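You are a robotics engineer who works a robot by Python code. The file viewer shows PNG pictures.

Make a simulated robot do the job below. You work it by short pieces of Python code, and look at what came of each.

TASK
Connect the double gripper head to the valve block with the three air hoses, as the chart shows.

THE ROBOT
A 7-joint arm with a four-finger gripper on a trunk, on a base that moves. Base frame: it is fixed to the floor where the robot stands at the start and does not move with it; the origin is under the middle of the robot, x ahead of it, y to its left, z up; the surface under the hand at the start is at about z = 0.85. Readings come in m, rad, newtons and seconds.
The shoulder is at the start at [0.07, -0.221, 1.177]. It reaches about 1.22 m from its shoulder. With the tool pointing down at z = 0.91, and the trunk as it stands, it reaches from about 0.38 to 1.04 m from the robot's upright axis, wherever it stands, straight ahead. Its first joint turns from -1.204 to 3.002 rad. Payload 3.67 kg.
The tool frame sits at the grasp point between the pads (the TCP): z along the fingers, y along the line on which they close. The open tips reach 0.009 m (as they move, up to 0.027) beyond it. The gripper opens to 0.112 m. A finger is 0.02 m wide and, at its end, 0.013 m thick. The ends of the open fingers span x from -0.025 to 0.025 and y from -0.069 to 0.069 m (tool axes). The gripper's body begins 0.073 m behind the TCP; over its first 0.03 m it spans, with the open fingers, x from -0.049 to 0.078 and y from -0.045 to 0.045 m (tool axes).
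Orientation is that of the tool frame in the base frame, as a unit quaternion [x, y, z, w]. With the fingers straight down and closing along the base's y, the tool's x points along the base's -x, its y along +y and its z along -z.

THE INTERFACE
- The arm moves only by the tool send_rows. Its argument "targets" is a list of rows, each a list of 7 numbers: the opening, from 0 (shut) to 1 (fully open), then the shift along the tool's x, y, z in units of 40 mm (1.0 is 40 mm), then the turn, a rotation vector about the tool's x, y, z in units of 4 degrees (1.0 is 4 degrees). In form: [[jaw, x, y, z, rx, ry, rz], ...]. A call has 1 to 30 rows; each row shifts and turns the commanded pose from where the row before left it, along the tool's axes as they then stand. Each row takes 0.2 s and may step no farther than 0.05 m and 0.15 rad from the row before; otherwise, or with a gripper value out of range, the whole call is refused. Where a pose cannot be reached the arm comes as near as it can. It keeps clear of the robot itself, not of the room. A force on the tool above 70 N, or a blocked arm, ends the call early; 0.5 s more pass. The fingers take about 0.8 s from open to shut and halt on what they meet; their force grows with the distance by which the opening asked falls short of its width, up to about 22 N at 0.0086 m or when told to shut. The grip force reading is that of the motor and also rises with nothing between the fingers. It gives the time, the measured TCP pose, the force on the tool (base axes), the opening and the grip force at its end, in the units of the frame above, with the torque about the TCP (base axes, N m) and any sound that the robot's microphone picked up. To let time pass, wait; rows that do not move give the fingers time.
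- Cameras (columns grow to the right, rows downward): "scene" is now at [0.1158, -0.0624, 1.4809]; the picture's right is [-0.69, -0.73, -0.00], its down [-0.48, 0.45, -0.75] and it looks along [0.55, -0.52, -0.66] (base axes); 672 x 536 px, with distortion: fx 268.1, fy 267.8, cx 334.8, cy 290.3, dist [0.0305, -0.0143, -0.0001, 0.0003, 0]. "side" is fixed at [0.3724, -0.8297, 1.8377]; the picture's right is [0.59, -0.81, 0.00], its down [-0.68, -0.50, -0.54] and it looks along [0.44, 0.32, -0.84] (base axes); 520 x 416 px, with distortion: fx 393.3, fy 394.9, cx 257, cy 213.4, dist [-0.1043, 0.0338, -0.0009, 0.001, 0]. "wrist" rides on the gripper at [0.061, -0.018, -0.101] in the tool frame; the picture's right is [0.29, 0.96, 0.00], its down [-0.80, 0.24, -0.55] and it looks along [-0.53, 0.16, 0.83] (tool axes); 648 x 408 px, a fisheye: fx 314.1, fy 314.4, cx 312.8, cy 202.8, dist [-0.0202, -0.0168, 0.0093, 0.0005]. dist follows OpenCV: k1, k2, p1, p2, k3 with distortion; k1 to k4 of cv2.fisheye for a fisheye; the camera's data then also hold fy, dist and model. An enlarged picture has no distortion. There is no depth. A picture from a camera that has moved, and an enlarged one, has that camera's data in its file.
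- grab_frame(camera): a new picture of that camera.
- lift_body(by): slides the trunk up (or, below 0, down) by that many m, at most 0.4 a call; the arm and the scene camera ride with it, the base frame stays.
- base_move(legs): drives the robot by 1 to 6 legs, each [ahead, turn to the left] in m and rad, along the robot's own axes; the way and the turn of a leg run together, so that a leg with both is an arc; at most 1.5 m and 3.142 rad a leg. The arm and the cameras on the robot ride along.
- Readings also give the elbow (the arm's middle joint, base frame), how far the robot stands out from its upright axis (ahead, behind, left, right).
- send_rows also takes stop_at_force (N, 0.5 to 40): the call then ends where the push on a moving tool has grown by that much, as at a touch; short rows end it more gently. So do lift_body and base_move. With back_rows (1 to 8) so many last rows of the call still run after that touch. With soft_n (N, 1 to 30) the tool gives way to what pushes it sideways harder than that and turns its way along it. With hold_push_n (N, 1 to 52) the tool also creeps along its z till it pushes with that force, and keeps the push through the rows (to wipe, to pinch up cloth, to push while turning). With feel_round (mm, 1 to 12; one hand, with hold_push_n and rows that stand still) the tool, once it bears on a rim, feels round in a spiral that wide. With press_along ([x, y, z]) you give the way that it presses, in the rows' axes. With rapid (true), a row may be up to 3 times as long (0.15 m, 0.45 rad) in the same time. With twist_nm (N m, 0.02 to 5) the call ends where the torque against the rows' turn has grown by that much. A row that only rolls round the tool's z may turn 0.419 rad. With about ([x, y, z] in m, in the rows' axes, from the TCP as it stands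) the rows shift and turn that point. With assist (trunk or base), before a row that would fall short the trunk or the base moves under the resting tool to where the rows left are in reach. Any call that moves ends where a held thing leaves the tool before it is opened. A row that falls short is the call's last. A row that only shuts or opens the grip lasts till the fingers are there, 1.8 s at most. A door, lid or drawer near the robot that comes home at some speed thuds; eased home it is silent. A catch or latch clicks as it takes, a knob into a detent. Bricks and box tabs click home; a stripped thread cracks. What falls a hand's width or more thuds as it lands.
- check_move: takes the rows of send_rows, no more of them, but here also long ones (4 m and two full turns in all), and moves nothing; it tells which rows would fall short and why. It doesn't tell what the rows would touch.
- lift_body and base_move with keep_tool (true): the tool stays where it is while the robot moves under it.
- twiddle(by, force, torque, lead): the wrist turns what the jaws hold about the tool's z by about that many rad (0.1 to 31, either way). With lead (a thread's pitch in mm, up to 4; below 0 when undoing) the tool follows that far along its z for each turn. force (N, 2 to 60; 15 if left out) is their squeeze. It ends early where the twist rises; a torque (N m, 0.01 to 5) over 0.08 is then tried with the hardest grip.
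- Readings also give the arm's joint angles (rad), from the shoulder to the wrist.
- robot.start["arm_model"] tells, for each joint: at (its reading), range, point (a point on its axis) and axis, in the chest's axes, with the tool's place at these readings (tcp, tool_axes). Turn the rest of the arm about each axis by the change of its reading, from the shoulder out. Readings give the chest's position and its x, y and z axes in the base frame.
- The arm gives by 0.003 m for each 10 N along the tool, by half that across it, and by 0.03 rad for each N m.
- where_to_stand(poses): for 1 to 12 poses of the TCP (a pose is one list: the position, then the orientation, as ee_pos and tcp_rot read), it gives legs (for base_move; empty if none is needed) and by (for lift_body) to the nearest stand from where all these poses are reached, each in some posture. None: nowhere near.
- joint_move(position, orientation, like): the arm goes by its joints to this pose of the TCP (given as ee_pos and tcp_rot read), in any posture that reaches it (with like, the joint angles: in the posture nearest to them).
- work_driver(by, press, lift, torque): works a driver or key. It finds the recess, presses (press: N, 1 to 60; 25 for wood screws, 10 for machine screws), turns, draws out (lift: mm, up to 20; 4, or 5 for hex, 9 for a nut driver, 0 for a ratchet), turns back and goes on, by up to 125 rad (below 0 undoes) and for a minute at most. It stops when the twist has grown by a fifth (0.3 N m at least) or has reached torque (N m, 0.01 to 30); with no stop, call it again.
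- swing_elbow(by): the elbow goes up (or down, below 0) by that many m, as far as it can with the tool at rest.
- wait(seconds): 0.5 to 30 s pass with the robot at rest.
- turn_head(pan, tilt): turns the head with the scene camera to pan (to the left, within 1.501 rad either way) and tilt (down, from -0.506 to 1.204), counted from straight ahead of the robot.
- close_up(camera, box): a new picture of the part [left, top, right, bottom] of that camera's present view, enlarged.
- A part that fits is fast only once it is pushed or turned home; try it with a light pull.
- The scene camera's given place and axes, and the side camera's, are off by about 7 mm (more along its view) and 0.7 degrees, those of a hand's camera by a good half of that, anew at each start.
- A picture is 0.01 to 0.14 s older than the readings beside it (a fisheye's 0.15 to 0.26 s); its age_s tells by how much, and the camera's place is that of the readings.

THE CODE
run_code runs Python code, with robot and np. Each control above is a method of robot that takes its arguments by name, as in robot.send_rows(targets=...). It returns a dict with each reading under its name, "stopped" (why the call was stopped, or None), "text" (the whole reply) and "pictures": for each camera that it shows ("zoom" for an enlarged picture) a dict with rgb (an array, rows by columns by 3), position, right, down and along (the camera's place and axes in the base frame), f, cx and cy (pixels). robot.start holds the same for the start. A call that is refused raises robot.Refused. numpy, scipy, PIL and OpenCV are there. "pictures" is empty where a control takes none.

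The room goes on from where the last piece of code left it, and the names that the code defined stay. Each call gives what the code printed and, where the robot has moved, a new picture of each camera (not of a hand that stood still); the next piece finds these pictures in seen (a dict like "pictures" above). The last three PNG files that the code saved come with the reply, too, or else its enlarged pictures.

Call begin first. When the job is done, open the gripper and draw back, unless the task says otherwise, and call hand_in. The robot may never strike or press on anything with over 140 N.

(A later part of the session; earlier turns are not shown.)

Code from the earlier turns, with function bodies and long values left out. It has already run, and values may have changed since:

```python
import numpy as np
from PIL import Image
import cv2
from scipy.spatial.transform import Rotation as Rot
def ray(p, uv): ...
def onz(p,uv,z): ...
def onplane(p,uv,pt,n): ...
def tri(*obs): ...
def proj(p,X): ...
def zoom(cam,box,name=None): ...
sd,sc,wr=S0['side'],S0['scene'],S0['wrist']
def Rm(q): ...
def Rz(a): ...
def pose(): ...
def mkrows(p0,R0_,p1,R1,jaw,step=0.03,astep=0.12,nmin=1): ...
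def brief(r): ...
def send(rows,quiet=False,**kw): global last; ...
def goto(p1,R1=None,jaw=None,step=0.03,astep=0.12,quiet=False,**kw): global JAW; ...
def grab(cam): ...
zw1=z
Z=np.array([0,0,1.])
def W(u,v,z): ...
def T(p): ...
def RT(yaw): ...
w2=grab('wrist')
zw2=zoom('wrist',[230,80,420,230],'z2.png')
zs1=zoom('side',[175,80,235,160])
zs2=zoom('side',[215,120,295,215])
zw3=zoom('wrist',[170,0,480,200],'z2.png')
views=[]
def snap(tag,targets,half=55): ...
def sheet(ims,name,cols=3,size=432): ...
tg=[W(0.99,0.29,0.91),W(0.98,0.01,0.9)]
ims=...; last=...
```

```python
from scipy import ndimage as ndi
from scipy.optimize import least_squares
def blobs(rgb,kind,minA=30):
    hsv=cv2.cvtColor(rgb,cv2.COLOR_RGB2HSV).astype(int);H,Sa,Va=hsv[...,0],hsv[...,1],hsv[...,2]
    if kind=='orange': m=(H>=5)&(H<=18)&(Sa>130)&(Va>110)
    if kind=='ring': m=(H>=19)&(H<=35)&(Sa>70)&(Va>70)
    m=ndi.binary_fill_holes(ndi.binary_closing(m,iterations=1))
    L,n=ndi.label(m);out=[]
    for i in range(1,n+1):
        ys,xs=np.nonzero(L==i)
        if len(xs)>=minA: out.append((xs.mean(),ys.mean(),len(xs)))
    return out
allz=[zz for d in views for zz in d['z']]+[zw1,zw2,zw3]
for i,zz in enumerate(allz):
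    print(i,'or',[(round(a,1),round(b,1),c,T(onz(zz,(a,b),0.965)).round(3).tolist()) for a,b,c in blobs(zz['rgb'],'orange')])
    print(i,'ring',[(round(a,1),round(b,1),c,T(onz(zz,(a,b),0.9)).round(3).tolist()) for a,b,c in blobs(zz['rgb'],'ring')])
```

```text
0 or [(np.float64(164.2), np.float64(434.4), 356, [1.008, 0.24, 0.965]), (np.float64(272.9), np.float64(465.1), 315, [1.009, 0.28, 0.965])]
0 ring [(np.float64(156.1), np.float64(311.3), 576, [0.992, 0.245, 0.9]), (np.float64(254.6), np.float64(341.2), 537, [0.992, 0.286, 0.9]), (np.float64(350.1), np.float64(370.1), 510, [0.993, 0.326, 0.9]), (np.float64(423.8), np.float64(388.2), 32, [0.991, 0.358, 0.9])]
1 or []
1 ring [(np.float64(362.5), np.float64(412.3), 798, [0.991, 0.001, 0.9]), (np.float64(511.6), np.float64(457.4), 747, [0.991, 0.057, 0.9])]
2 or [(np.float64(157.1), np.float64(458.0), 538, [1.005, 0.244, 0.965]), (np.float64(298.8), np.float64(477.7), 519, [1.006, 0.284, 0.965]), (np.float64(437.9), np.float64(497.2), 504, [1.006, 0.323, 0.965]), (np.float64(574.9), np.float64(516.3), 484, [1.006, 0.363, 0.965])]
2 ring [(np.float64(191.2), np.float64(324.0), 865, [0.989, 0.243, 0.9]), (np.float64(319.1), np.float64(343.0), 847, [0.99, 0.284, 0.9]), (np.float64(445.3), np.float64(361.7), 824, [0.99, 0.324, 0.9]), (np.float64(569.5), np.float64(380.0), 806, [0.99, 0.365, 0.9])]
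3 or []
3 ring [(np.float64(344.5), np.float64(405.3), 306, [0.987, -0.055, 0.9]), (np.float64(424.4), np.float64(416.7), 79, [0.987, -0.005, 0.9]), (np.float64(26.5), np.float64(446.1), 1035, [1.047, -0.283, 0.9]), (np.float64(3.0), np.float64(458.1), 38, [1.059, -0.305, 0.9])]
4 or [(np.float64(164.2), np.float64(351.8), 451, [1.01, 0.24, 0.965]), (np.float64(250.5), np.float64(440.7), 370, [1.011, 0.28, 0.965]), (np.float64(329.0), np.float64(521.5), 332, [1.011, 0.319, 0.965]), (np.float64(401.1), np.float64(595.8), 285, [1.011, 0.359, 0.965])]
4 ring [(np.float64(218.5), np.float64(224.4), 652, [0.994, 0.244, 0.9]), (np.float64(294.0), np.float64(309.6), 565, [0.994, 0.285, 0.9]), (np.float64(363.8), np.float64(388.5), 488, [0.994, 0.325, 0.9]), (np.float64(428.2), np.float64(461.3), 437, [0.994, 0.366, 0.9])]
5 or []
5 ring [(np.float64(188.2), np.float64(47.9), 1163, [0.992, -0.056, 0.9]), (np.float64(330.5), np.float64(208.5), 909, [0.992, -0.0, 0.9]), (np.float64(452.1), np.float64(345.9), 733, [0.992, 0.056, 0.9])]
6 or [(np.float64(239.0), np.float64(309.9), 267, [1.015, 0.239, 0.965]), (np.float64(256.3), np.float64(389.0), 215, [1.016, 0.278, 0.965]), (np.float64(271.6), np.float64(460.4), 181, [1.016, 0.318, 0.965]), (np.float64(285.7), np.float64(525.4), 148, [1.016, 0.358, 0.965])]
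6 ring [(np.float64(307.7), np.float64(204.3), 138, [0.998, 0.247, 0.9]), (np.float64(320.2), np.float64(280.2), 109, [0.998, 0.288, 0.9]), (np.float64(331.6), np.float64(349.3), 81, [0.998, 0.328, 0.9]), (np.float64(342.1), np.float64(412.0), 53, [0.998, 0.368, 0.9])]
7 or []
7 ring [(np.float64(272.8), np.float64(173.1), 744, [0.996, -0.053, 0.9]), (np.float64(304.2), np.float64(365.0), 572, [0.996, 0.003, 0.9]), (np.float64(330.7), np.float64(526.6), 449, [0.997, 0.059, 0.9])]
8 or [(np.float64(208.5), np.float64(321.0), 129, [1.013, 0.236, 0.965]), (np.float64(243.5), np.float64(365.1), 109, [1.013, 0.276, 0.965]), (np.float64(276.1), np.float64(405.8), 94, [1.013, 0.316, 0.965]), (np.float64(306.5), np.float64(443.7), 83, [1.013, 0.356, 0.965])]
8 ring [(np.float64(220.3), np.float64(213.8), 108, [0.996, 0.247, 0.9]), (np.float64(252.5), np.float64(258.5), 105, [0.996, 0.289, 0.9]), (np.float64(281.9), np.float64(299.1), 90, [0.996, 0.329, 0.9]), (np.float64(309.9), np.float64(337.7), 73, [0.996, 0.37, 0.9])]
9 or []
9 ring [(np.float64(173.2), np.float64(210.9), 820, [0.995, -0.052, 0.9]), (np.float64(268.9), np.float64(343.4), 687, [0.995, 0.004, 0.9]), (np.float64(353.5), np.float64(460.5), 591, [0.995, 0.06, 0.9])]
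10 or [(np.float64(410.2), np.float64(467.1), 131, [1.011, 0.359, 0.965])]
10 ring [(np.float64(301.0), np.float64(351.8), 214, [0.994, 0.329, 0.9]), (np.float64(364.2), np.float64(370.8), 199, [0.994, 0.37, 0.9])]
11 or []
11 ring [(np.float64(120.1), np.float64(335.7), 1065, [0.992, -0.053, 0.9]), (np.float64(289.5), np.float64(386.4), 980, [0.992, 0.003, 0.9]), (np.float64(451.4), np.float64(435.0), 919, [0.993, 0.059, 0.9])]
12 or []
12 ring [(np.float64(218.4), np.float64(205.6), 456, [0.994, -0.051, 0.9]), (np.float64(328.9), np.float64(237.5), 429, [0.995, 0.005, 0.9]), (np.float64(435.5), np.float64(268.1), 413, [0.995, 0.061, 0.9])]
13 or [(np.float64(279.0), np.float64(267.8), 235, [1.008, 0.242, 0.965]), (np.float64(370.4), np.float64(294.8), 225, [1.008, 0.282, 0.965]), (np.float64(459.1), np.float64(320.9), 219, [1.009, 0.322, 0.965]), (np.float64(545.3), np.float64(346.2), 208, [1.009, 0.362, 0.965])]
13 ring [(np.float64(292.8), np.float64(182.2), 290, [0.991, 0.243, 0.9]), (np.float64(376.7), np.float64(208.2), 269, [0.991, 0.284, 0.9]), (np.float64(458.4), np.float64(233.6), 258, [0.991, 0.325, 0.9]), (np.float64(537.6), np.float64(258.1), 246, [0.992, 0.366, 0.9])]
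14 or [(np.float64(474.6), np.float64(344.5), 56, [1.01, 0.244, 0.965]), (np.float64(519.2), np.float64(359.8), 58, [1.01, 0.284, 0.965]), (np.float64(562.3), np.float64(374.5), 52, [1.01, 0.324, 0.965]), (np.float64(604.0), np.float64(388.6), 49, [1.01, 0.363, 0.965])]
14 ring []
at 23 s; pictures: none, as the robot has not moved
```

```python
nomP={'oD':(1.01,0.24,0.965),'oC':(1.01,0.28,0.965),'oB':(1.01,0.32,0.965),'oA':(1.01,0.36,0.965),
      'D':(0.993,0.245,0.9),'C':(0.993,0.285,0.9),'B':(0.993,0.325,0.9),'A':(0.993,0.366,0.9),'OPEN':(0.993,-0.053,0.9),'CLOSE':(0.993,0.003,0.9),'BLOW':(0.993,0.059,0.9)}
OBS=[]
def addobs(zz,vid,skip=()):
    for kind,names,zh in (('orange',['oA','oB','oC','oD'],0.965),('ring',['A','B','C','D','OPEN','CLOSE','BLOW'],0.9)):
        for a,b,c in blobs(zz['rgb'],kind):
            X=T(onz(zz,(a,b),zh)); n=min(names,key=lambda k:np.linalg.norm(X-nomP[k]))
            if np.linalg.norm(X-nomP[n])<0.015 and c>45 and n not in skip: OBS.append((vid,zz,n,(a,b)))
for i,zz in enumerate(allz):
    vid=i//2 if i<12 else i-6
    addobs(zz,vid,skip={0:('A',),3:('OPEN','CLOSE'),6:('A','B','C','D')}.get(i,()))
names=list(nomP)
def camM(p): return np.stack([p['right'],p['down'],p['along']],1)
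def corr(p,x):
    M=camM(p); q=dict(p); q['position']=np.array(p['position'])+M@x[3:6]
    M2=M@Rot.from_rotvec(x[:3]).as_matrix(); q['right'],q['down'],q['along']=M2[:,0],M2[:,1],M2[:,2]; return q
def pin(p,X):
    c=camM(p).T@(X-p['position']); return np.array([p['f']*c[0]/c[2]+p['cx'],p['f']*c[1]/c[2]+p['cy']])
def solveBA(OBS):
    nv=max(o[0] for o in OBS)+1
    def res(x):
        he=x[:6];P=x[6:6+3*len(names)].reshape(-1,3);pv=x[6+3*len(names):].reshape(-1,6);r=[]
        for vid,zz,n,uv in OBS:
            r+=list((pin(corr(zz,he+pv[vid]),P[names.index(n)])-uv)/0.5)
        r+=list(he[:3]/0.007)+list(he[3:]/0.004)+list((pv[:,:3]/0.0012).ravel())+list((pv[:,3:]/0.0004).ravel())
        return np.array(r)
    x0=np.concatenate([np.zeros(6),np.array([W(*nomP[n]) for n in names]).ravel(),np.zeros(6*nv)])
    s=least_squares(res,x0,loss='soft_l1',x_scale=0.001)
    cov=np.linalg.inv(s.jac.T@s.jac);sg=np.sqrt(np.diag(cov))
    print('he',s.x[:6],'+-',sg[:6]); print('rms px',np.sqrt(np.mean(s.fun[:2*len(OBS)]**2))*0.5)
    P=s.x[6:6+3*len(names)].reshape(-1,3)
    for i,n in enumerate(names): print(n,T(P[i]),sg[6+3*i:9+3*i])
    print(s.x[6+3*len(names):].reshape(-1,6))
    return s.x[:6],dict(zip(names,P))
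HE,PP=solveBA(OBS)
```

```text
he [-0.0013  0.0024 -0.011   0.0029  0.0023  0.0018] +- [0.002  0.0019 0.0021 0.0008 0.0027 0.0039]
rms px 0.16241284728643973
oD [1.0116 0.247  0.9606] [0.0007 0.0007 0.0047]
oC [1.0112 0.2872 0.9609] [0.0008 0.0007 0.0048]
oB [1.011  0.3272 0.9611] [0.0009 0.0008 0.0048]
oA [1.0107 0.3674 0.9611] [0.001  0.0008 0.0048]
D [0.9917 0.247  0.9046] [0.0007 0.0007 0.0048]
C [0.9915 0.287  0.9049] [0.0008 0.0008 0.0048]
B [0.9913 0.3273 0.9047] [0.0009 0.0008 0.0048]
A [0.9911 0.3675 0.9046] [0.001  0.0009 0.0048]
OPEN [ 0.9935 -0.049   0.9043] [0.0007 0.0006 0.0048]
CLOSE [0.9931 0.0062 0.9045] [0.0006 0.0006 0.0048]
BLOW [0.9928 0.0615 0.9045] [0.0006 0.0006 0.0047]
[[-0.0002  0.0002  0.0004  0.0001  0.0001 -0.0003]
 [-0.0004 -0.0001  0.0002 -0.0001  0.0003 -0.0003]
 [-0.0006  0.0003 -0.0004 -0.0001 -0.      0.0005]
 [ 0.0007  0.0008  0.0003  0.0003 -0.0002 -0.0002]
 [-0.0006 -0.001   0.0004 -0.0002  0.0003  0.0002]
 [-0.0003  0.0002  0.0003  0.      0.0001 -0.0001]
 [ 0.0032 -0.0003 -0.0003 -0.0001 -0.0003 -0.    ]
 [ 0.0002  0.0007 -0.0011  0.0005 -0.0002  0.0003]
 [ 0.     -0.0009 -0.0003 -0.0002 -0.      0.    ]]
at 23 s; pictures: none, as the robot has not moved
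```

```python
TH=-0.369
U=np.array([np.cos(TH),np.sin(TH),0]);V=np.array([-np.sin(TH),np.cos(TH),0])
for n in PP: print(n,T(PP[n]))
def C(p): return corr(p,HE)
zs=zoom('scene',[310,180,500,360])
def plen(p,pts,z=0.853):
    P=np.array([onz(p,q,z) for q in pts]); return np.linalg.norm(np.diff(P,axis=0),axis=1).sum(), np.array([T(x)[:2] for x in P]).round(3).tolist()
print('red',plen(zs,[(118,358),(160,350),(230,345),(300,332),(365,305),(420,278),(470,267),(520,278),(550,305),(553,335),(530,358),(480,368),(400,364),(310,364),(215,380),(172,383),(130,392)]))
print('blue',plen(zs,[(146,472),(175,438),(205,402),(230,345),(245,290),(270,255),(315,239),(355,250),(373,280),(362,315),(305,365),(250,425),(212,463),(186,497)]))
print('yel',plen(zs,[(123,138),(145,121),(170,92),(200,68),(235,58),(265,64),(277,80),(265,98),(225,113),(170,132),(148,149)]))
goto(W(0.98,-0.25,1.17),RT(0.8),jaw=0.6)
goto(W(1.04,-0.36,1.02),RT(1.9))
print(last['joint angles'])
```

```text
oD [1.013  0.241  0.9606]
oC [1.0129 0.2811 0.9609]
oB [1.0129 0.3212 0.9611]
oA [1.0129 0.3613 0.9611]
D [0.9932 0.241  0.9046]
C [0.9932 0.2811 0.9049]
B [0.9933 0.3213 0.9047]
A [0.9933 0.3615 0.9046]
OPEN [ 0.9932 -0.0549  0.9043]
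CLOSE [0.9931 0.0003 0.9045]
BLOW [0.9932 0.0556 0.9045]
red (np.float64(0.9962735304870367), [[0.766, -0.163], [0.756, -0.205], [0.73, -0.271], [0.713, -0.344], [0.714, -0.426], [0.719, -0.504], [0.708, -0.564], [0.67, -0.601], [0.626, -0.6], [0.594, -0.571], [0.582, -0.528], [0.595, -0.474], [0.634, -0.408], [0.674, -0.329], [0.699, -0.235], [0.715, -0.196], [0.723, -0.155]])
blue (np.float64(0.8114924139505865), [[0.638, -0.128], [0.658, -0.168], [0.681, -0.213], [0.73, -0.271], [0.789, -0.326], [0.822, -0.379], [0.821, -0.439], [0.786, -0.469], [0.74, -0.457], [0.704, -0.415], [0.675, -0.323], [0.639, -0.237], [0.62, -0.185], [0.601, -0.147]])
yel (np.float64(0.599496957899375), [[1.091, -0.331], [1.112, -0.373], [1.158, -0.436], [1.192, -0.504], [1.193, -0.563], [1.16, -0.593], [1.117, -0.585], [1.086, -0.545], [1.08, -0.478], [1.076, -0.391], [1.056, -0.349]])
t 25.6 pos [ 0.8227 -0.5867  1.1695] q [-0.213  0.977  0.001 -0.001] F [0.3, 0.4, 0.5] T [0.0, -0.01, 0.01] w 0.0672 g 0.0 stop: None
    ["joints allow a turn about the tool's z of: [4.363, -2.793]"]
t 28.3 pos [ 0.8428 -0.711   1.0207] q [-0.692  0.722  0.001  0.001] F [-0.1, 0.0, -0.5] T [0.01, 0.01, -0.01] w 0.0672 g 0.1 stop: None
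    ["joints allow a turn about the tool's z of: [5.76, -1.396]"]
[2.185, 0.73, 0.628, 1.363, -0.995, -1.227, -1.599]
at 28 s; pictures: scene, wrist, side, 056_zoom.png
```

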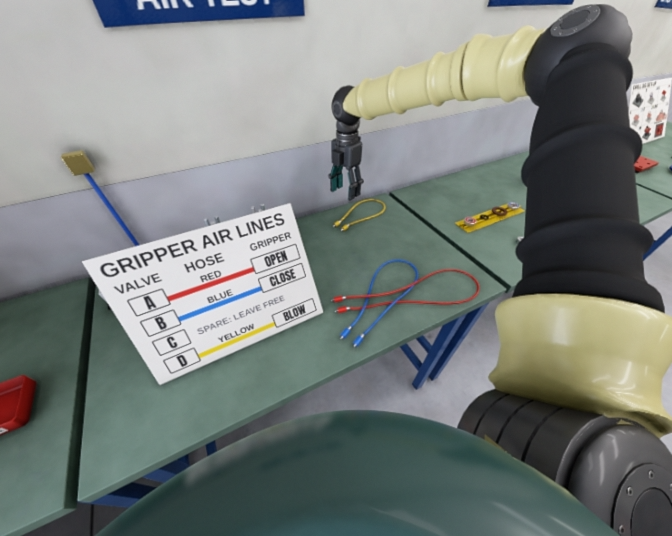

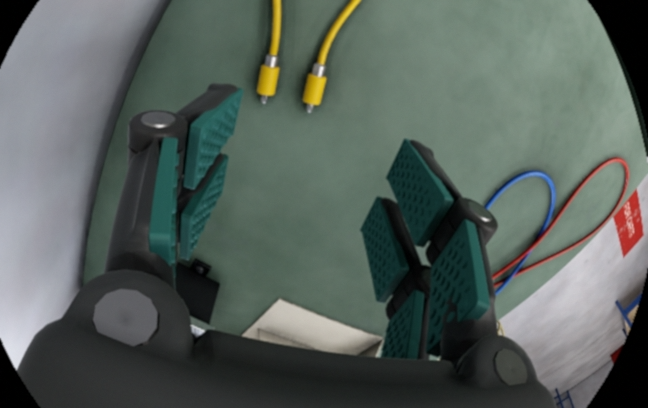

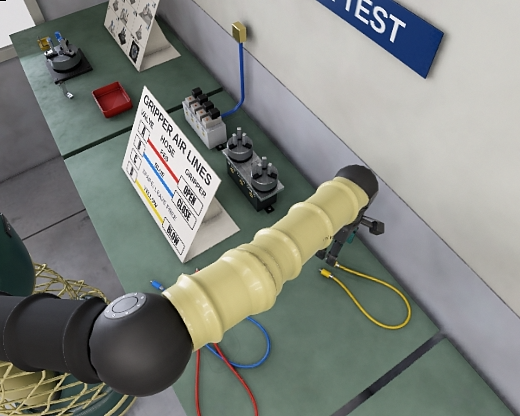

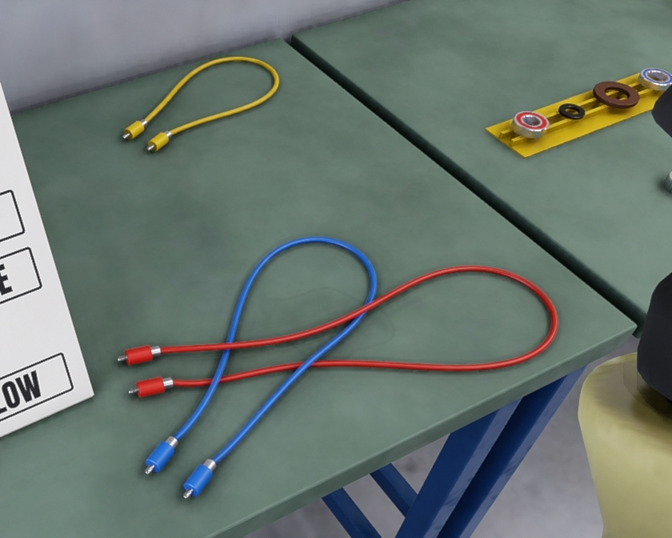

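```python
zy1=zoom('wrist',[235,25,345,135],'z1.png')
za=zoom('scene',[310,50,450,210],'z2.png')
zb=zoom('side',[290,150,410,300],'z3.png')
print(last['text'])
```

```text
time_s: 28.3
ee_pos: [0.8428, -0.711, 1.0207]
tcp_rot: [-0.692, 0.722, 0.001, 0.001]
contact_force: [-0.1, 0.0, -0.5]
ft_torque: [0.01, 0.01, -0.01]
gripper_width: 0.0672
grasp_force: 0.1
joint angles: [2.185, 0.73, 0.628, 1.363, -0.995, -1.227, -1.599]
elbow: [0.3842, -0.6474, 1.3863]
joints allow a turn about the tool's z of: [5.76, -1.396]
trunk travel left (down, up): [-0.625, 0.215]
robot x, y, heading: [0.2085, 0.0244, -0.384]
stands out: [0.923, 0.28, 0.3, 0.648]
chest position: [0.2075, 0.0179, 1.1771]
chest axes: [[0.9271, -0.3747, -0.0004], [0.3747, 0.9271, 0.0011], [-0.0001, -0.0011, 1.0]]
head pan, tilt: [-0.45, 0.85]
at 28 s; pictures: z1.png, z2.png, z3.png
```

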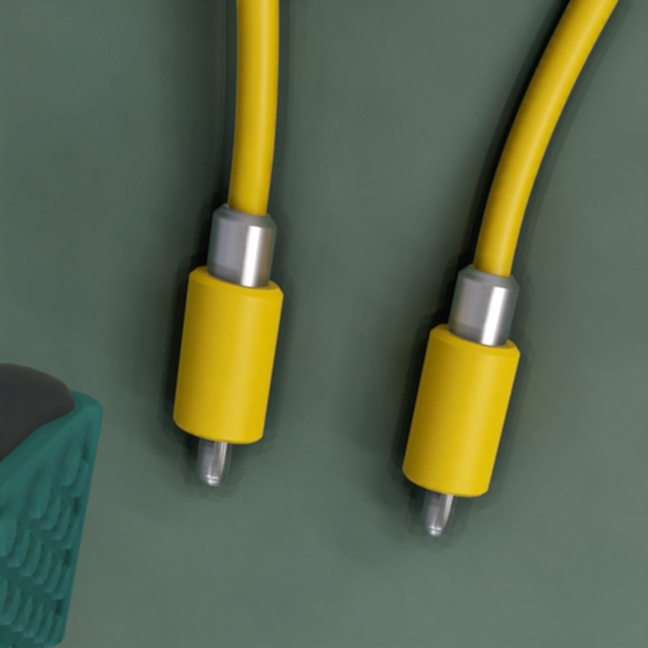

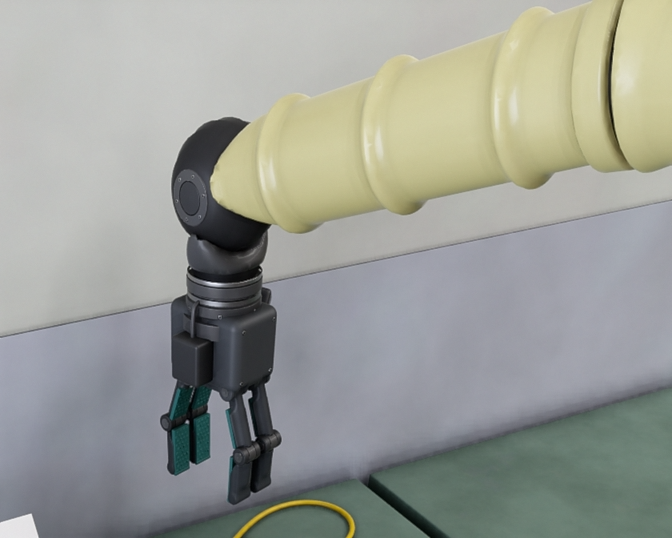

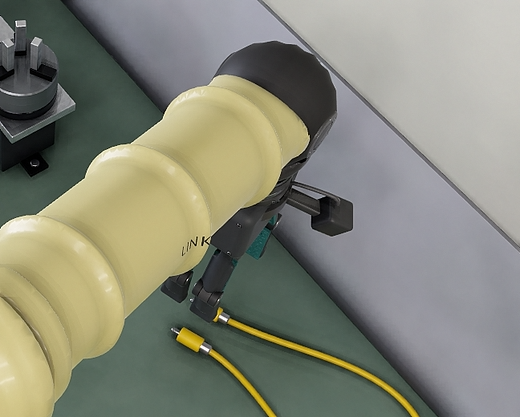

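```python
c=C(zy1)
for n,uv in dict(tip=(210,487),fl=(174,420),fr=(262,432),bl=(190,272),br=(283,290),coll=(213,212),colr=(276,220),nipl=(197,460),nipr=(230,462),hl=(237,50),hr=(278,50),tip2=(434,536),fl2=(403,468),fr2=(489,484),bl2=(430,330),br2=(520,350)).items():
    print(n,T(onz(c,uv,0.859)))
Image.fromarray(allz[11]['rgb']).save('a.png');Image.fromarray(allz[7]['rgb']).save('b.png');Image.fromarray(allz[6]['rgb']).save('c.png')
# head features from zw1 / zw3
for n,a,b in [('plateR front',(99,199),(23,153)),('plateL front',(562,333),(327,258)),('jaw front R',(174,381),(31,213)),('jaw front L',(504,467),(258,287)),('jawL2',(444,507),(224,323))]:
    X,e=tri((C(zw1),a),(C(zw3),b)); print(n,T(X),e)
X,e=tri((C(w2),(452,57)),(C(views[5]['w']),(637,205)),(C(wr),(379,304))); print('TL',T(X),e)
w1=seen['wrist']
X,e=tri((C(views[5]['w']),(158,21)),(C(wr),(48,113))); print('TR',T(X),e)
```

```text
tip [ 1.0676 -0.3272  0.859 ]
fl [ 1.0784 -0.3333  0.859 ]
fr [ 1.0652 -0.3405  0.859 ]
bl [ 1.0879 -0.3549  0.859 ]
br [ 1.0743 -0.3615  0.859 ]
coll [ 1.0894 -0.3646  0.859 ]
colr [ 1.0807 -0.3695  0.859 ]
nipl [ 1.0718 -0.3299  0.859 ]
nipr [ 1.067  -0.3329  0.859 ]
hl [ 1.0977 -0.3855  0.859 ]
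hr [ 1.0927 -0.3891  0.859 ]
tip2 [ 1.0309 -0.3433  0.859 ]
fl2 [ 1.0422 -0.3498  0.859 ]
fr2 [ 1.0285 -0.3564  0.859 ]
bl2 [ 1.0514 -0.3707  0.859 ]
br2 [ 1.0375 -0.377   0.859 ]
plateR front [ 0.9919 -0.1087  0.9471] [0.0005, 0.0005]
plateL front [0.9917 0.1099 0.9484] [0.0011, 0.0011]
jaw front R [ 1.0156 -0.0652  1.038 ] [0.0008, 0.0008]
jaw front L [1.015  0.0676 1.0394] [0.0016, 0.0016]
jawL2 [1.0401 0.0528 1.0397] [0.0007, 0.0007]
TL [0.8608 0.3058 1.1191] [0.001, 0.0007, 0.0011]
TR [ 0.8763 -0.1164  1.1191] [0.0003, 0.0003]
at 28 s; pictures: a.png, b.png, c.png
```

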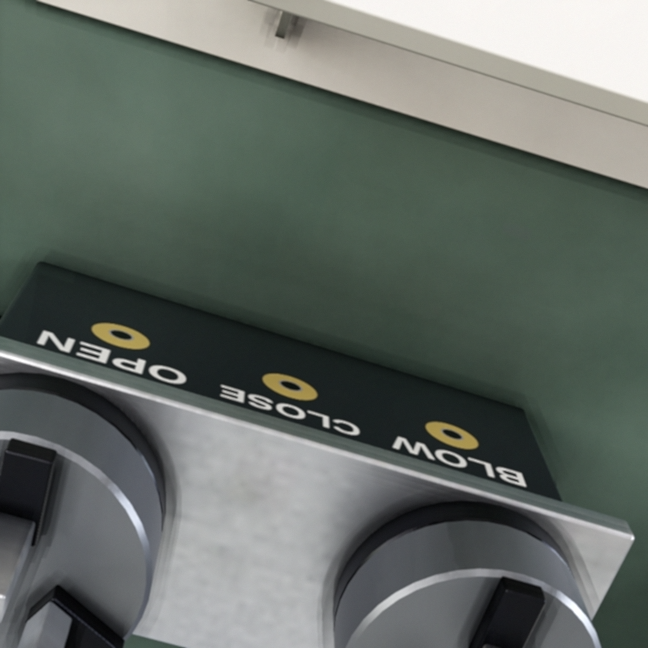

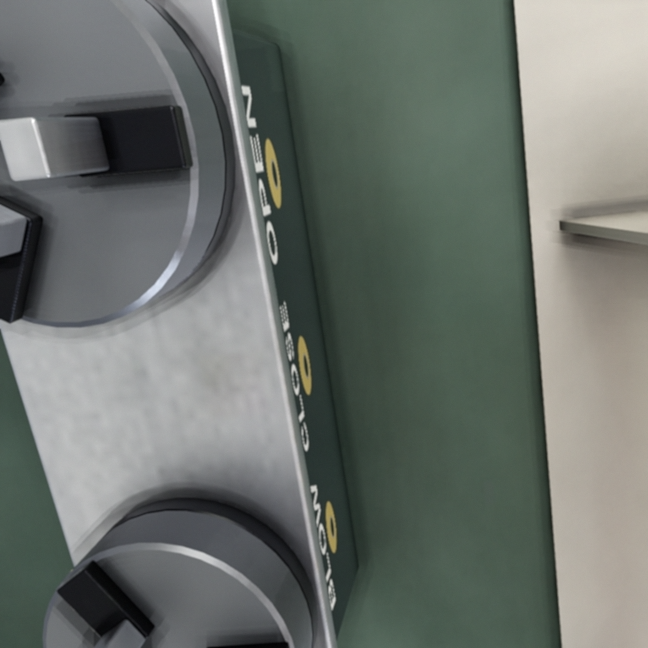

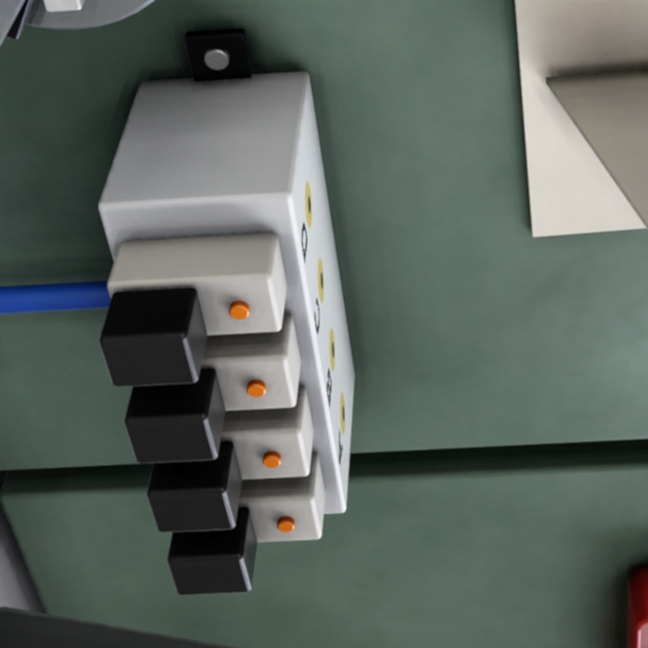

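```python
last=robot.lift_body(by=0.2); brief(last)
goto(W(0.75,-0.2,1.30),RT(np.pi/2-0.45),jaw=0.14)
print(last['text'])
last=robot.turn_head(pan=-0.45,tilt=0.55)
s=grab('scene'); p,R=pose(); uv=proj(s,[p,p-0.28*R[:,2]]); print(uv, T(s['position']))
cx_=uv[:,0].mean(); 
zp=zoom('scene',[cx_-110,uv[1,1]-10,cx_+110,uv[0,1]+30],'z1.png')
```

```text
t 31.2 pos [ 0.8412 -0.7131  1.2199] q [-0.691  0.722  0.001  0.001] F [0.0, -0.5, -0.2] T [0.03, -0.01, -0.02] w 0.0672 g 0.0 stop: None
t 34.1 pos [ 0.626  -0.4558  1.2993] q [-0.367  0.93  -0.003  0.002] F [-0.4, -0.5, 1.5] T [-0.03, 0.05, 0.01] w 0.0156 g 0.1 stop: None
    ["joints allow a turn about the tool's z of: [4.712, -2.793]"]
time_s: 34.1
ee_pos: [0.626, -0.4558, 1.2993]
tcp_rot: [-0.367, 0.93, -0.003, 0.002]
contact_force: [-0.4, -0.5, 1.5]
ft_torque: [-0.03, 0.05, 0.01]
gripper_width: 0.0156
grasp_force: 0.1
joint angles: [2.773, 0.777, 0.403, 2.204, -0.991, -1.1, -0.332]
elbow: [0.2101, -0.6042, 1.7173]
joints allow a turn about the tool's z of: [4.712, -2.793]
trunk travel left (down, up): [-0.825, 0.015]
robot x, y, heading: [0.2086, 0.0244, -0.384]
stands out: [0.631, 0.28, 0.3, 0.673]
chest position: [0.208, 0.019, 1.3775]
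chest axes: [[0.9271, -0.3747, -0.0002], [0.3747, 0.9271, 0.0003], [0.0001, -0.0003, 1.0]]
head pan, tilt: [-0.45, 0.85]
[[347.9564 325.9166]
 [352.5274 203.5208]] [0.3239 0.0473 1.6973]
at 35 s; pictures: scene, wrist, side, z1.png
```

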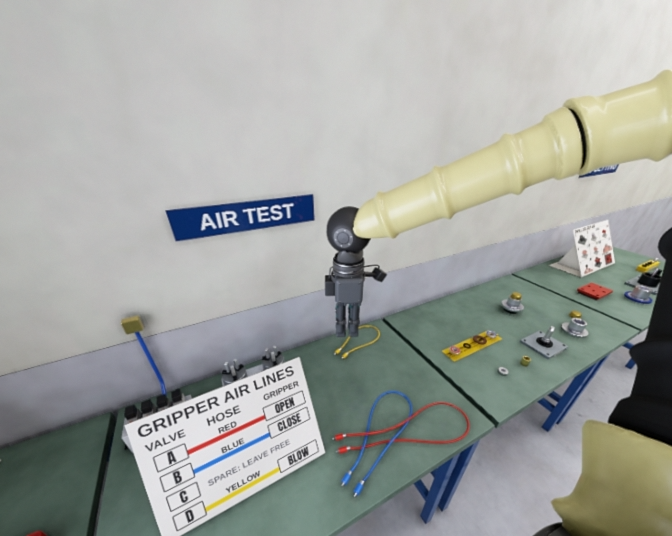

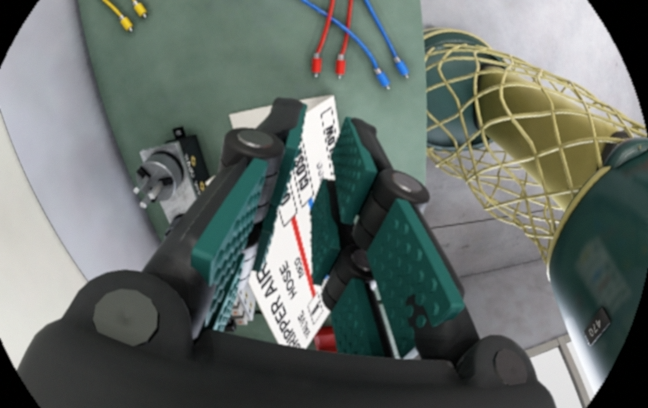

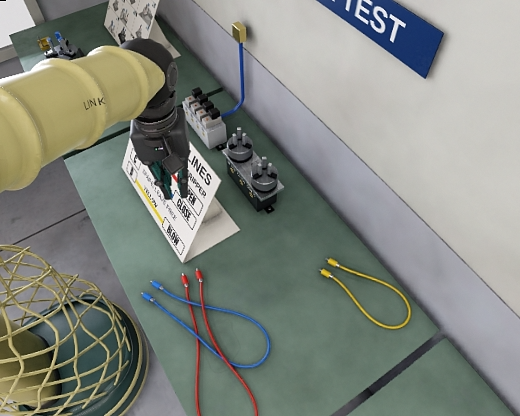

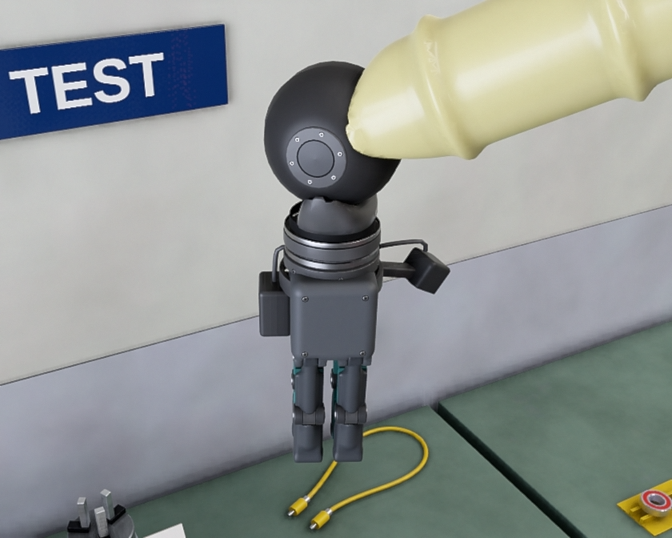

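```python
def intool(pic,uv,y=0):
    X=onplane(pic,uv,p+R[:,1]*y,R[:,1]); return (R.T@(X-p)).round(4)
for n,uv,y in [('tipL',(295,461),0.02),('tipR',(362,461),0.02),('bodyBL',(293,358),0.045),('bodyBR',(372,358),0.045),('bodyTL',(291,292),0.045),('bodyTR',(377,292),0.045),('boxB',(260,335),0.015),('boxT',(259,291),0.015),('boxT2',(260,272),-0.015),
               ('cam rear',(450,272),-0.015),('cam top',(420,247),-0.035),('cam bot',(435,293),-0.005),('cam front',(408,281),-0.005),('ballL',(265,135),0),('ballR',(400,150),0),('flangeL',(284,240),0),('flangeR',(381,240),0)]:
    print(n,intool(zp,uv,y))
zf=zoom('wrist',[250,70,410,230],'z1.png')
c=C(zf)
for n,X in dict(a=(0.025,-0.008,0.02),b=(0.025,0.008,0.02),c=(0.025,-0.008,0.027),d=(0.025,0.008,0.027),e=(-0.025,-0.008,0.027),f=(-0.025,0.008,0.027),g=(-0.04,0,0.02)).items(): print(n,X,pin(c,p+R@np.array(X)))
```

```text
tipL [-0.0274  0.02    0.0152]
tipR [0.023  0.02   0.0158]
bodyBL [-0.03    0.045  -0.0953]
bodyBR [ 0.0218  0.045  -0.0949]
bodyTL [-0.0315  0.045  -0.145 ]
bodyTR [ 0.0222  0.045  -0.1447]
boxB [-0.052   0.015  -0.0941]
boxT [-0.0521  0.015  -0.1288]
boxT2 [-0.0518 -0.015  -0.127 ]
cam rear [ 0.0809 -0.015  -0.1261]
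cam top [ 0.0621 -0.035  -0.1357]
cam bot [ 0.0698 -0.005  -0.115 ]
cam front [ 0.0502 -0.005  -0.1247]
ballL [-0.0469 -0.     -0.2305]
ballR [ 0.037   0.     -0.2206]
flangeL [-0.0353 -0.     -0.1589]
flangeR [ 0.0289  0.     -0.1585]
a (0.025, -0.008, 0.02) [221.3756 174.5548]
b (0.025, 0.008, 0.02) [367.0012 220.5066]
c (0.025, -0.008, 0.027) [223.0543 155.9353]
d (0.025, 0.008, 0.027) [361.9836 200.1617]
e (-0.025, -0.008, 0.027) [114.0656 526.656 ]
f (-0.025, 0.008, 0.027) [230.9241 557.0612]
g (-0.04, 0, 0.02) [140.403  659.8109]
at 35 s; pictures: z1.png
```

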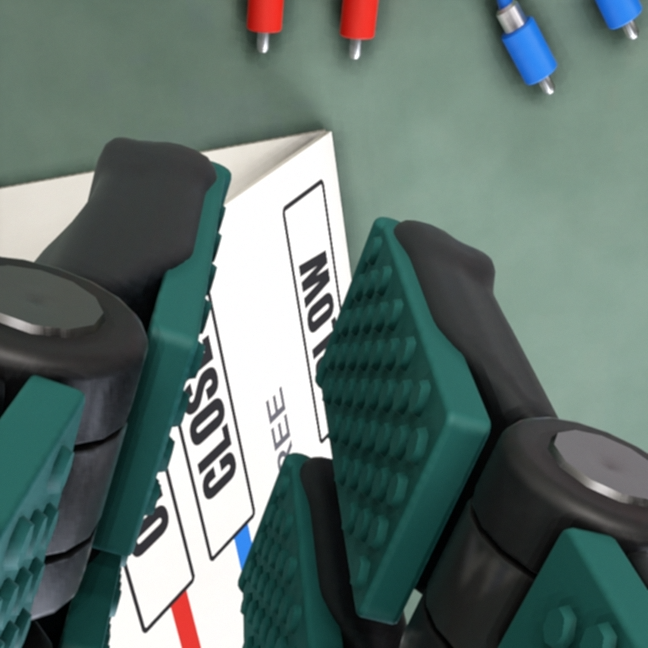

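```python
goto(W(0.92,-0.24,1.22),RT(np.pi/2),jaw=0.8)
goto(W(0.90,-0.22,1.02),RT(np.pi/2))
last=robot.wait(seconds=0.5)
wr1=grab('wrist'); zr1=zoom('wrist',[180,110,440,370],'z1.png')
goto(W(0.98,-0.26,1.0),RT(np.pi/2+0.35))
last=robot.wait(seconds=0.5)
wr2=grab('wrist'); zr2=zoom('wrist',[180,110,440,370],'z2.png')
print(last['text'])
```

```text
t 37.8 pos [ 0.7729 -0.5538  1.2211] q [-0.566  0.825 -0.002  0.   ] F [-0.2, -0.5, -0.6] T [0.0, 0.01, 0.03] w 0.0897 g 0.0 stop: None
    ["joints allow a turn about the tool's z of: [5.236, -2.094]"]
t 40.3 pos [ 0.7595 -0.5298  1.0219] q [-0.566  0.825 -0.001  0.   ] F [-1.0, 0.5, 0.3] T [-0.03, 0.03, -0.02] w 0.0897 g 0.1 stop: None
    ["joints allow a turn about the tool's z of: [5.585, -2.269]"]
t 42.3 pos [ 0.8185 -0.5974  0.9991] q [-0.7    0.714  0.001  0.   ] F [-0.1, 0.0, 0.2] T [-0.02, -0.01, 0.0] w 0.0897 g 0.1 stop: None
    ["joints allow a turn about the tool's z of: [5.76, -1.745]"]
time_s: 42.8
ee_pos: [0.8187, -0.5976, 0.9989]
tcp_rot: [-0.7, 0.714, 0.001, 0.0]
contact_force: [0.2, -0.5, -0.8]
mean force: [-0.39, -0.22, 0.46]
ft_torque: [0.0, -0.01, 0.02]
gripper_width: 0.0897
grasp_force: 0.0
joint angles: [1.979, 0.668, 0.574, 1.587, -1.164, -0.876, -1.332]
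elbow: [0.4429, -0.6446, 1.5189]
trunk travel left (down, up): [-0.825, 0.015]
robot x, y, heading: [0.2086, 0.0244, -0.384]
stands out: [0.867, 0.28, 0.3, 0.627]
chest position: [0.2087, 0.0183, 1.3785]
chest axes: [[0.9271, -0.3748, -0.0003], [0.3748, 0.9271, 0.0006], [0.0, -0.0006, 1.0]]
head pan, tilt: [-0.45, 0.548]
at 43 s; pictures: scene, wrist, side, z1.png, z2.png
```

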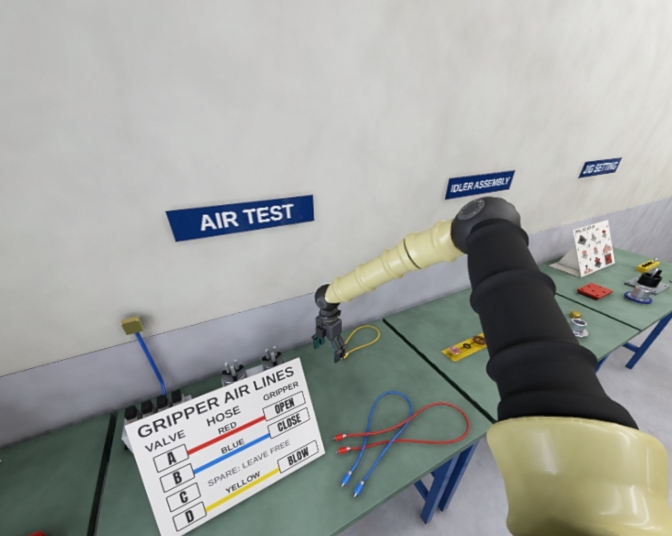

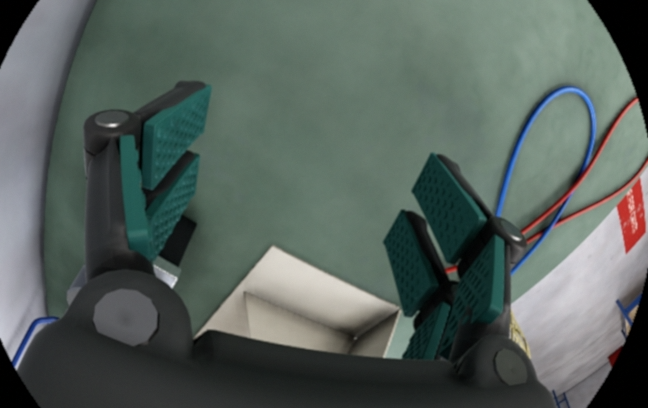

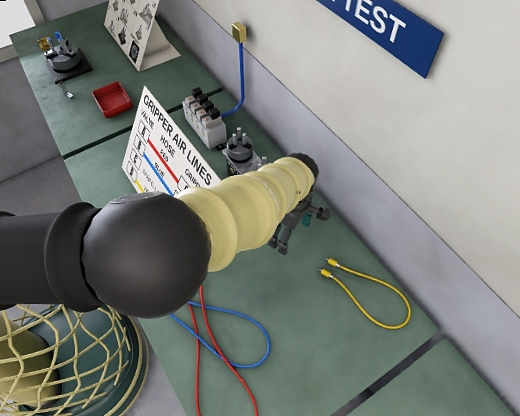

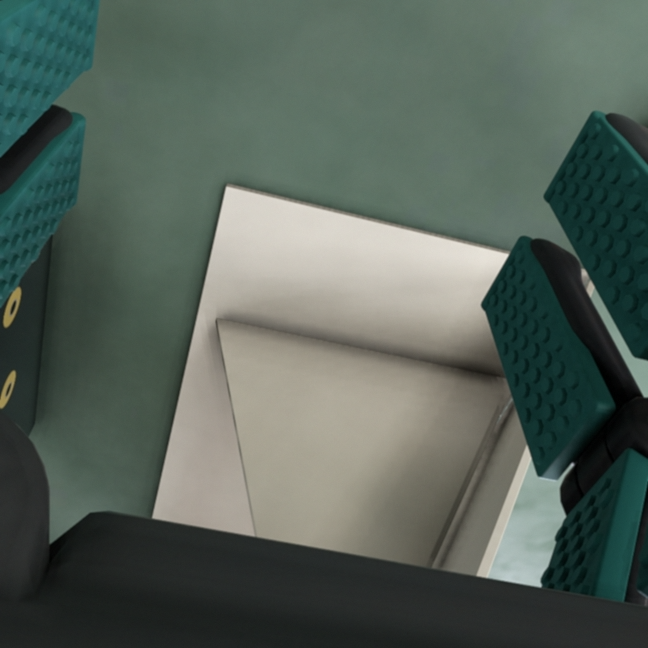

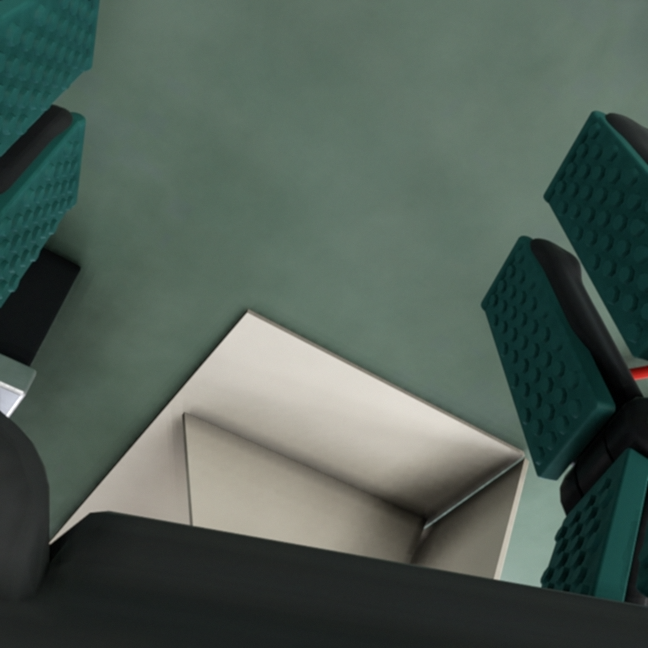

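```python
Xf,e=tri((C(zr1),(227,186)),(C(zr2),(249,311)),(C(zw3),(71,40))); print('foot corner',T(Xf),e)
Xr,e=tri((C(zr1),(217,319)),(C(zr2),(184,412))); print('rib foot',T(Xr),e)
print('rib edge',T(onplane(C(zr1),(255,535),Xr,V)),'rib front',T(onplane(C(zr1),(503,377),Xr,V)),T(onplane(C(zr1),(432,566),Xr,V)))
print('left rib',T(onz(C(zw3),(485,169),Xr[2])),'footL',T(onz(C(zw3),(566,215),Xf[2])))
X,e=tri((C(allz[11]),(41,262)),(C(zw1),(153,154)),(C(allz[7]),(276,42))); print('head bottom corner',T(X),e)
goto(W(0.98,-0.26,0.90),jaw=0.14)
goto(W(0.98,-0.26,0.86),step=0.002,stop_at_force=3)
last=robot.wait(seconds=0.5); brief(last)
```

```text
foot corner [ 0.9155 -0.1144  0.8559] [0.0007, 0.0007, 0.0001]
rib foot [ 0.9027 -0.0289  0.8552] [0.0005, 0.0005]
rib edge [ 0.869  -0.0289  0.9736] rib front [ 0.7291 -0.0289  0.8492] [ 0.7916 -0.0289  0.9735]
left rib [0.8946 0.2236 0.8552] footL [0.9029 0.3075 0.8559]
head bottom corner [ 0.9945 -0.0887  0.8561] [0.001, 0.0009, 0.0007]
t 44.2 pos [ 0.8215 -0.5933  0.9006] q [-0.7    0.714  0.002  0.   ] F [1.0, -0.9, -0.6] T [-0.01, -0.03, 0.02] w 0.0161 g 0.1 stop: None
    ["joints allow a turn about the tool's z of: [5.76, -1.745]"]
t 47.5 pos [ 0.821  -0.5958  0.877 ] q [-0.7    0.714  0.002  0.   ] F [0.4, 0.3, 1.0] T [-0.04, 0.0, 0.0] w 0.0161 g 0.1 stop: stopped in row 14: the force on the tool changed by as much as was asked; the commanded pose now lies on the row's line, as far along as the tool got
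    ["joints allow a turn about the tool's z of: [5.76, -1.745]", "stopped in row 14: the force on the tool changed by as much as was asked; the commanded pose now lies on the row's line, as far along as the tool got"]
t 48.1 pos [ 0.821  -0.5958  0.877 ] q [-0.7    0.714  0.002  0.   ] F [1.2, 1.5, 1.9] T [-0.05, -0.03, 0.03] w 0.0161 g 0.2 stop: None
    ['mean force: [0.53, 0.33, 1.64]']
at 48 s; pictures: scene, wrist, side
```

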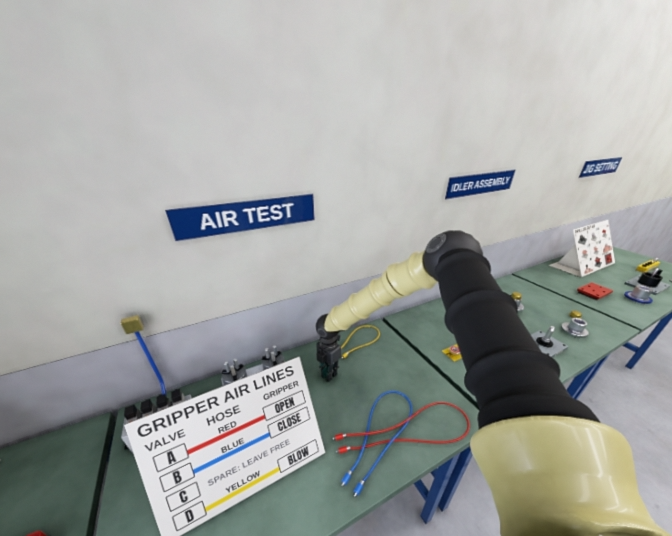

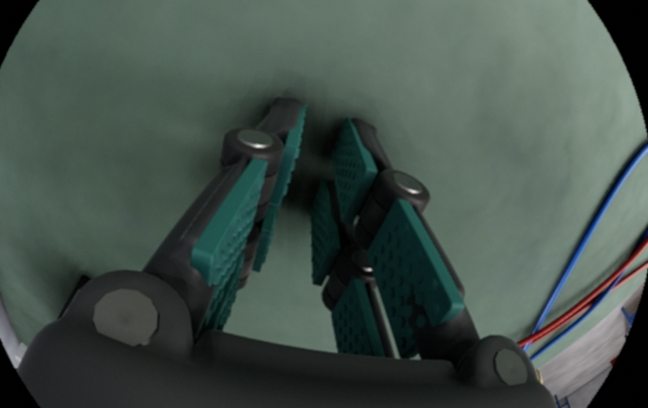

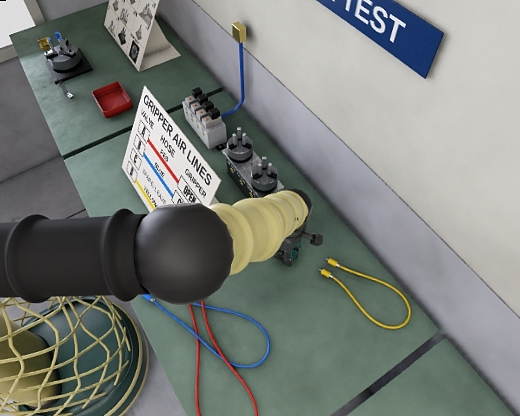

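```python
HE=HE.copy(); HE[3:]+=0.0045*np.array([0,-0.552,0.834])
for n in PP: PP[n]=PP[n]-np.array([0,0,0.0045])
def cmask(rgb,col):
    hsv=cv2.cvtColor(rgb,cv2.COLOR_RGB2HSV).astype(int);H,Sa,Va=hsv[...,0],hsv[...,1],hsv[...,2]
    if col=='y': m=(H>=18)&(H<=34)&(Sa>130)&(Va>70)
    if col=='b': m=(H>=100)&(H<=118)&(Sa>120)&(Va>70)
    if col=='r': m=((H<=8)|(H>=172))&(Sa>120)&(Va>60)
    return ndi.binary_fill_holes(ndi.binary_opening(m,iterations=2))
def pinN(p,X):
    c=(np.atleast_2d(X)-p['position'])@camM(p); return np.stack([p['f']*c[:,0]/c[:,2]+p['cx'],p['f']*c[:,1]/c[:,2]+p['cy']],1)
def cyl(F,a,r,L,ch=0.0008):
    a=a/np.linalg.norm(a); b=np.cross(a,Z); b/=np.linalg.norm(b); c=np.cross(a,b); t=np.linspace(0,2*np.pi,48,endpoint=False)
    ring=np.outer(np.cos(t),b)+np.outer(np.sin(t),c)
    return np.concatenate([F-a*s+ring*rr for s,rr in ((0,r-ch),(ch,r),(L-ch,r),(L,r-ch))])
DIRS=np.stack([np.cos(np.linspace(0,2*np.pi,72,endpoint=False)),np.sin(np.linspace(0,2*np.pi,72,endpoint=False))],1)
def adir(yaw,pit=0): return (np.cos(yaw)*U+np.sin(yaw)*V)*np.cos(pit)+Z*np.sin(pit)
def supp(zz,col,X):
    m=cmask(zz['rgb'],col);L,n=ndi.label(m);uv=pinN(C(zz),X)[0]
    best=None
    for i in range(1,n+1):
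        ys,xs=np.nonzero(L==i)
        if len(xs)<400: continue
        d=np.hypot(xs.mean()-uv[0],ys.mean()-uv[1])
        if best is None or d<best[0]: best=(d,xs,ys)
    return (np.stack([best[1],best[2]],1)@DIRS.T).max(0)+0.5
SR,SL=0.0075,0.024
def fitplug(zzs,col,u,v,yaw,z=0.8575,free=False):
    cen=W(u,v,z)-adir(yaw)*0.012
    S=[supp(zz,col,cen) for zz in zzs]
    def res(x):
        r_,L_=(x[5],x[6]) if free else (SR,SL)
        P=cyl(W(*x[:3]),adir(x[3],x[4]),r_,L_)
        out=[((pinN(C(zz),P)@DIRS.T).max(0)-s)/3 for zz,s in zip(zzs,S)]
        return np.concatenate(out+[[(x[2]-z)/0.0003,x[4]/0.02,(x[5]-SR)/0.01,(x[6]-SL)/0.01]])
    s=least_squares(res,[u,v,z,yaw,0,SR,SL],x_scale=[.001,.001,.001,.05,.05,.001,.001],loss='soft_l1')
    print('fit',s.x.round(4),'rms px',round(3*np.sqrt(np.mean(s.fun[:-4]**2)),2))
    return s.x
goto(W(1.0,-0.30,0.95),jaw=0.5)
goto(W(1.04,-0.37,0.93),RT(2.0))
last=robot.wait(seconds=0.5)
def zat(X,half=55,name=None):
    w=grab('wrist');uv=proj(C(w),X)[0]
    cx_=np.clip(uv[0],half,648-half); cy_=np.clip(uv[1],half,408-half)
    return zoom('wrist',[cx_-half,cy_-half,cx_+half,cy_+half],name)
zy2=zat(W(1.055,-0.36,0.857),75,'z1.png')
for zz in ([zy1],[zy2],[zy1,zy2]):
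    f=fitplug(zz,'y',1.035,-0.353,2.0,free=True); f2=fitplug(zz,'y',1.072,-0.337,2.0,free=True)
```

```text
t 49.7 pos [ 0.823  -0.6383  0.9499] q [-0.7    0.714  0.003  0.   ] F [0.3, -0.8, -0.3] T [0.0, 0.02, 0.01] w 0.0558 g 0.0 stop: None
    ["joints allow a turn about the tool's z of: [5.76, -1.571]"]
t 50.8 pos [ 0.8367 -0.7221  0.9303] q [ 0.728 -0.686  0.     0.   ] F [0.1, 0.0, -0.5] T [-0.01, -0.02, 0.01] w 0.0558 g 0.1 stop: None
    ["joints allow a turn about the tool's z of: [5.76, -1.396]"]
fit [ 1.0354 -0.3526  0.8575  1.9734  0.0023  0.0076  0.0241] rms px 0.45
fit [ 1.0715 -0.337   0.8575  1.9797  0.0017  0.0076  0.0242] rms px 0.44
fit [ 1.0351 -0.3514  0.8575  1.9739  0.005   0.0077  0.0242] rms px 0.71
fit [ 1.0848 -0.367   0.8575  2.0426 -0.0001  0.0032  0.0228] rms px 2.04
fit [ 1.0363 -0.3535  0.8623  1.9739 -0.0058  0.0075  0.0236] rms px 1.29
fit [ 1.0706 -0.2887  0.6848  2.0953  0.6582  0.0121  0.0461] rms px 67.16
at 51 s; pictures: scene, wrist, side, z1.png
```

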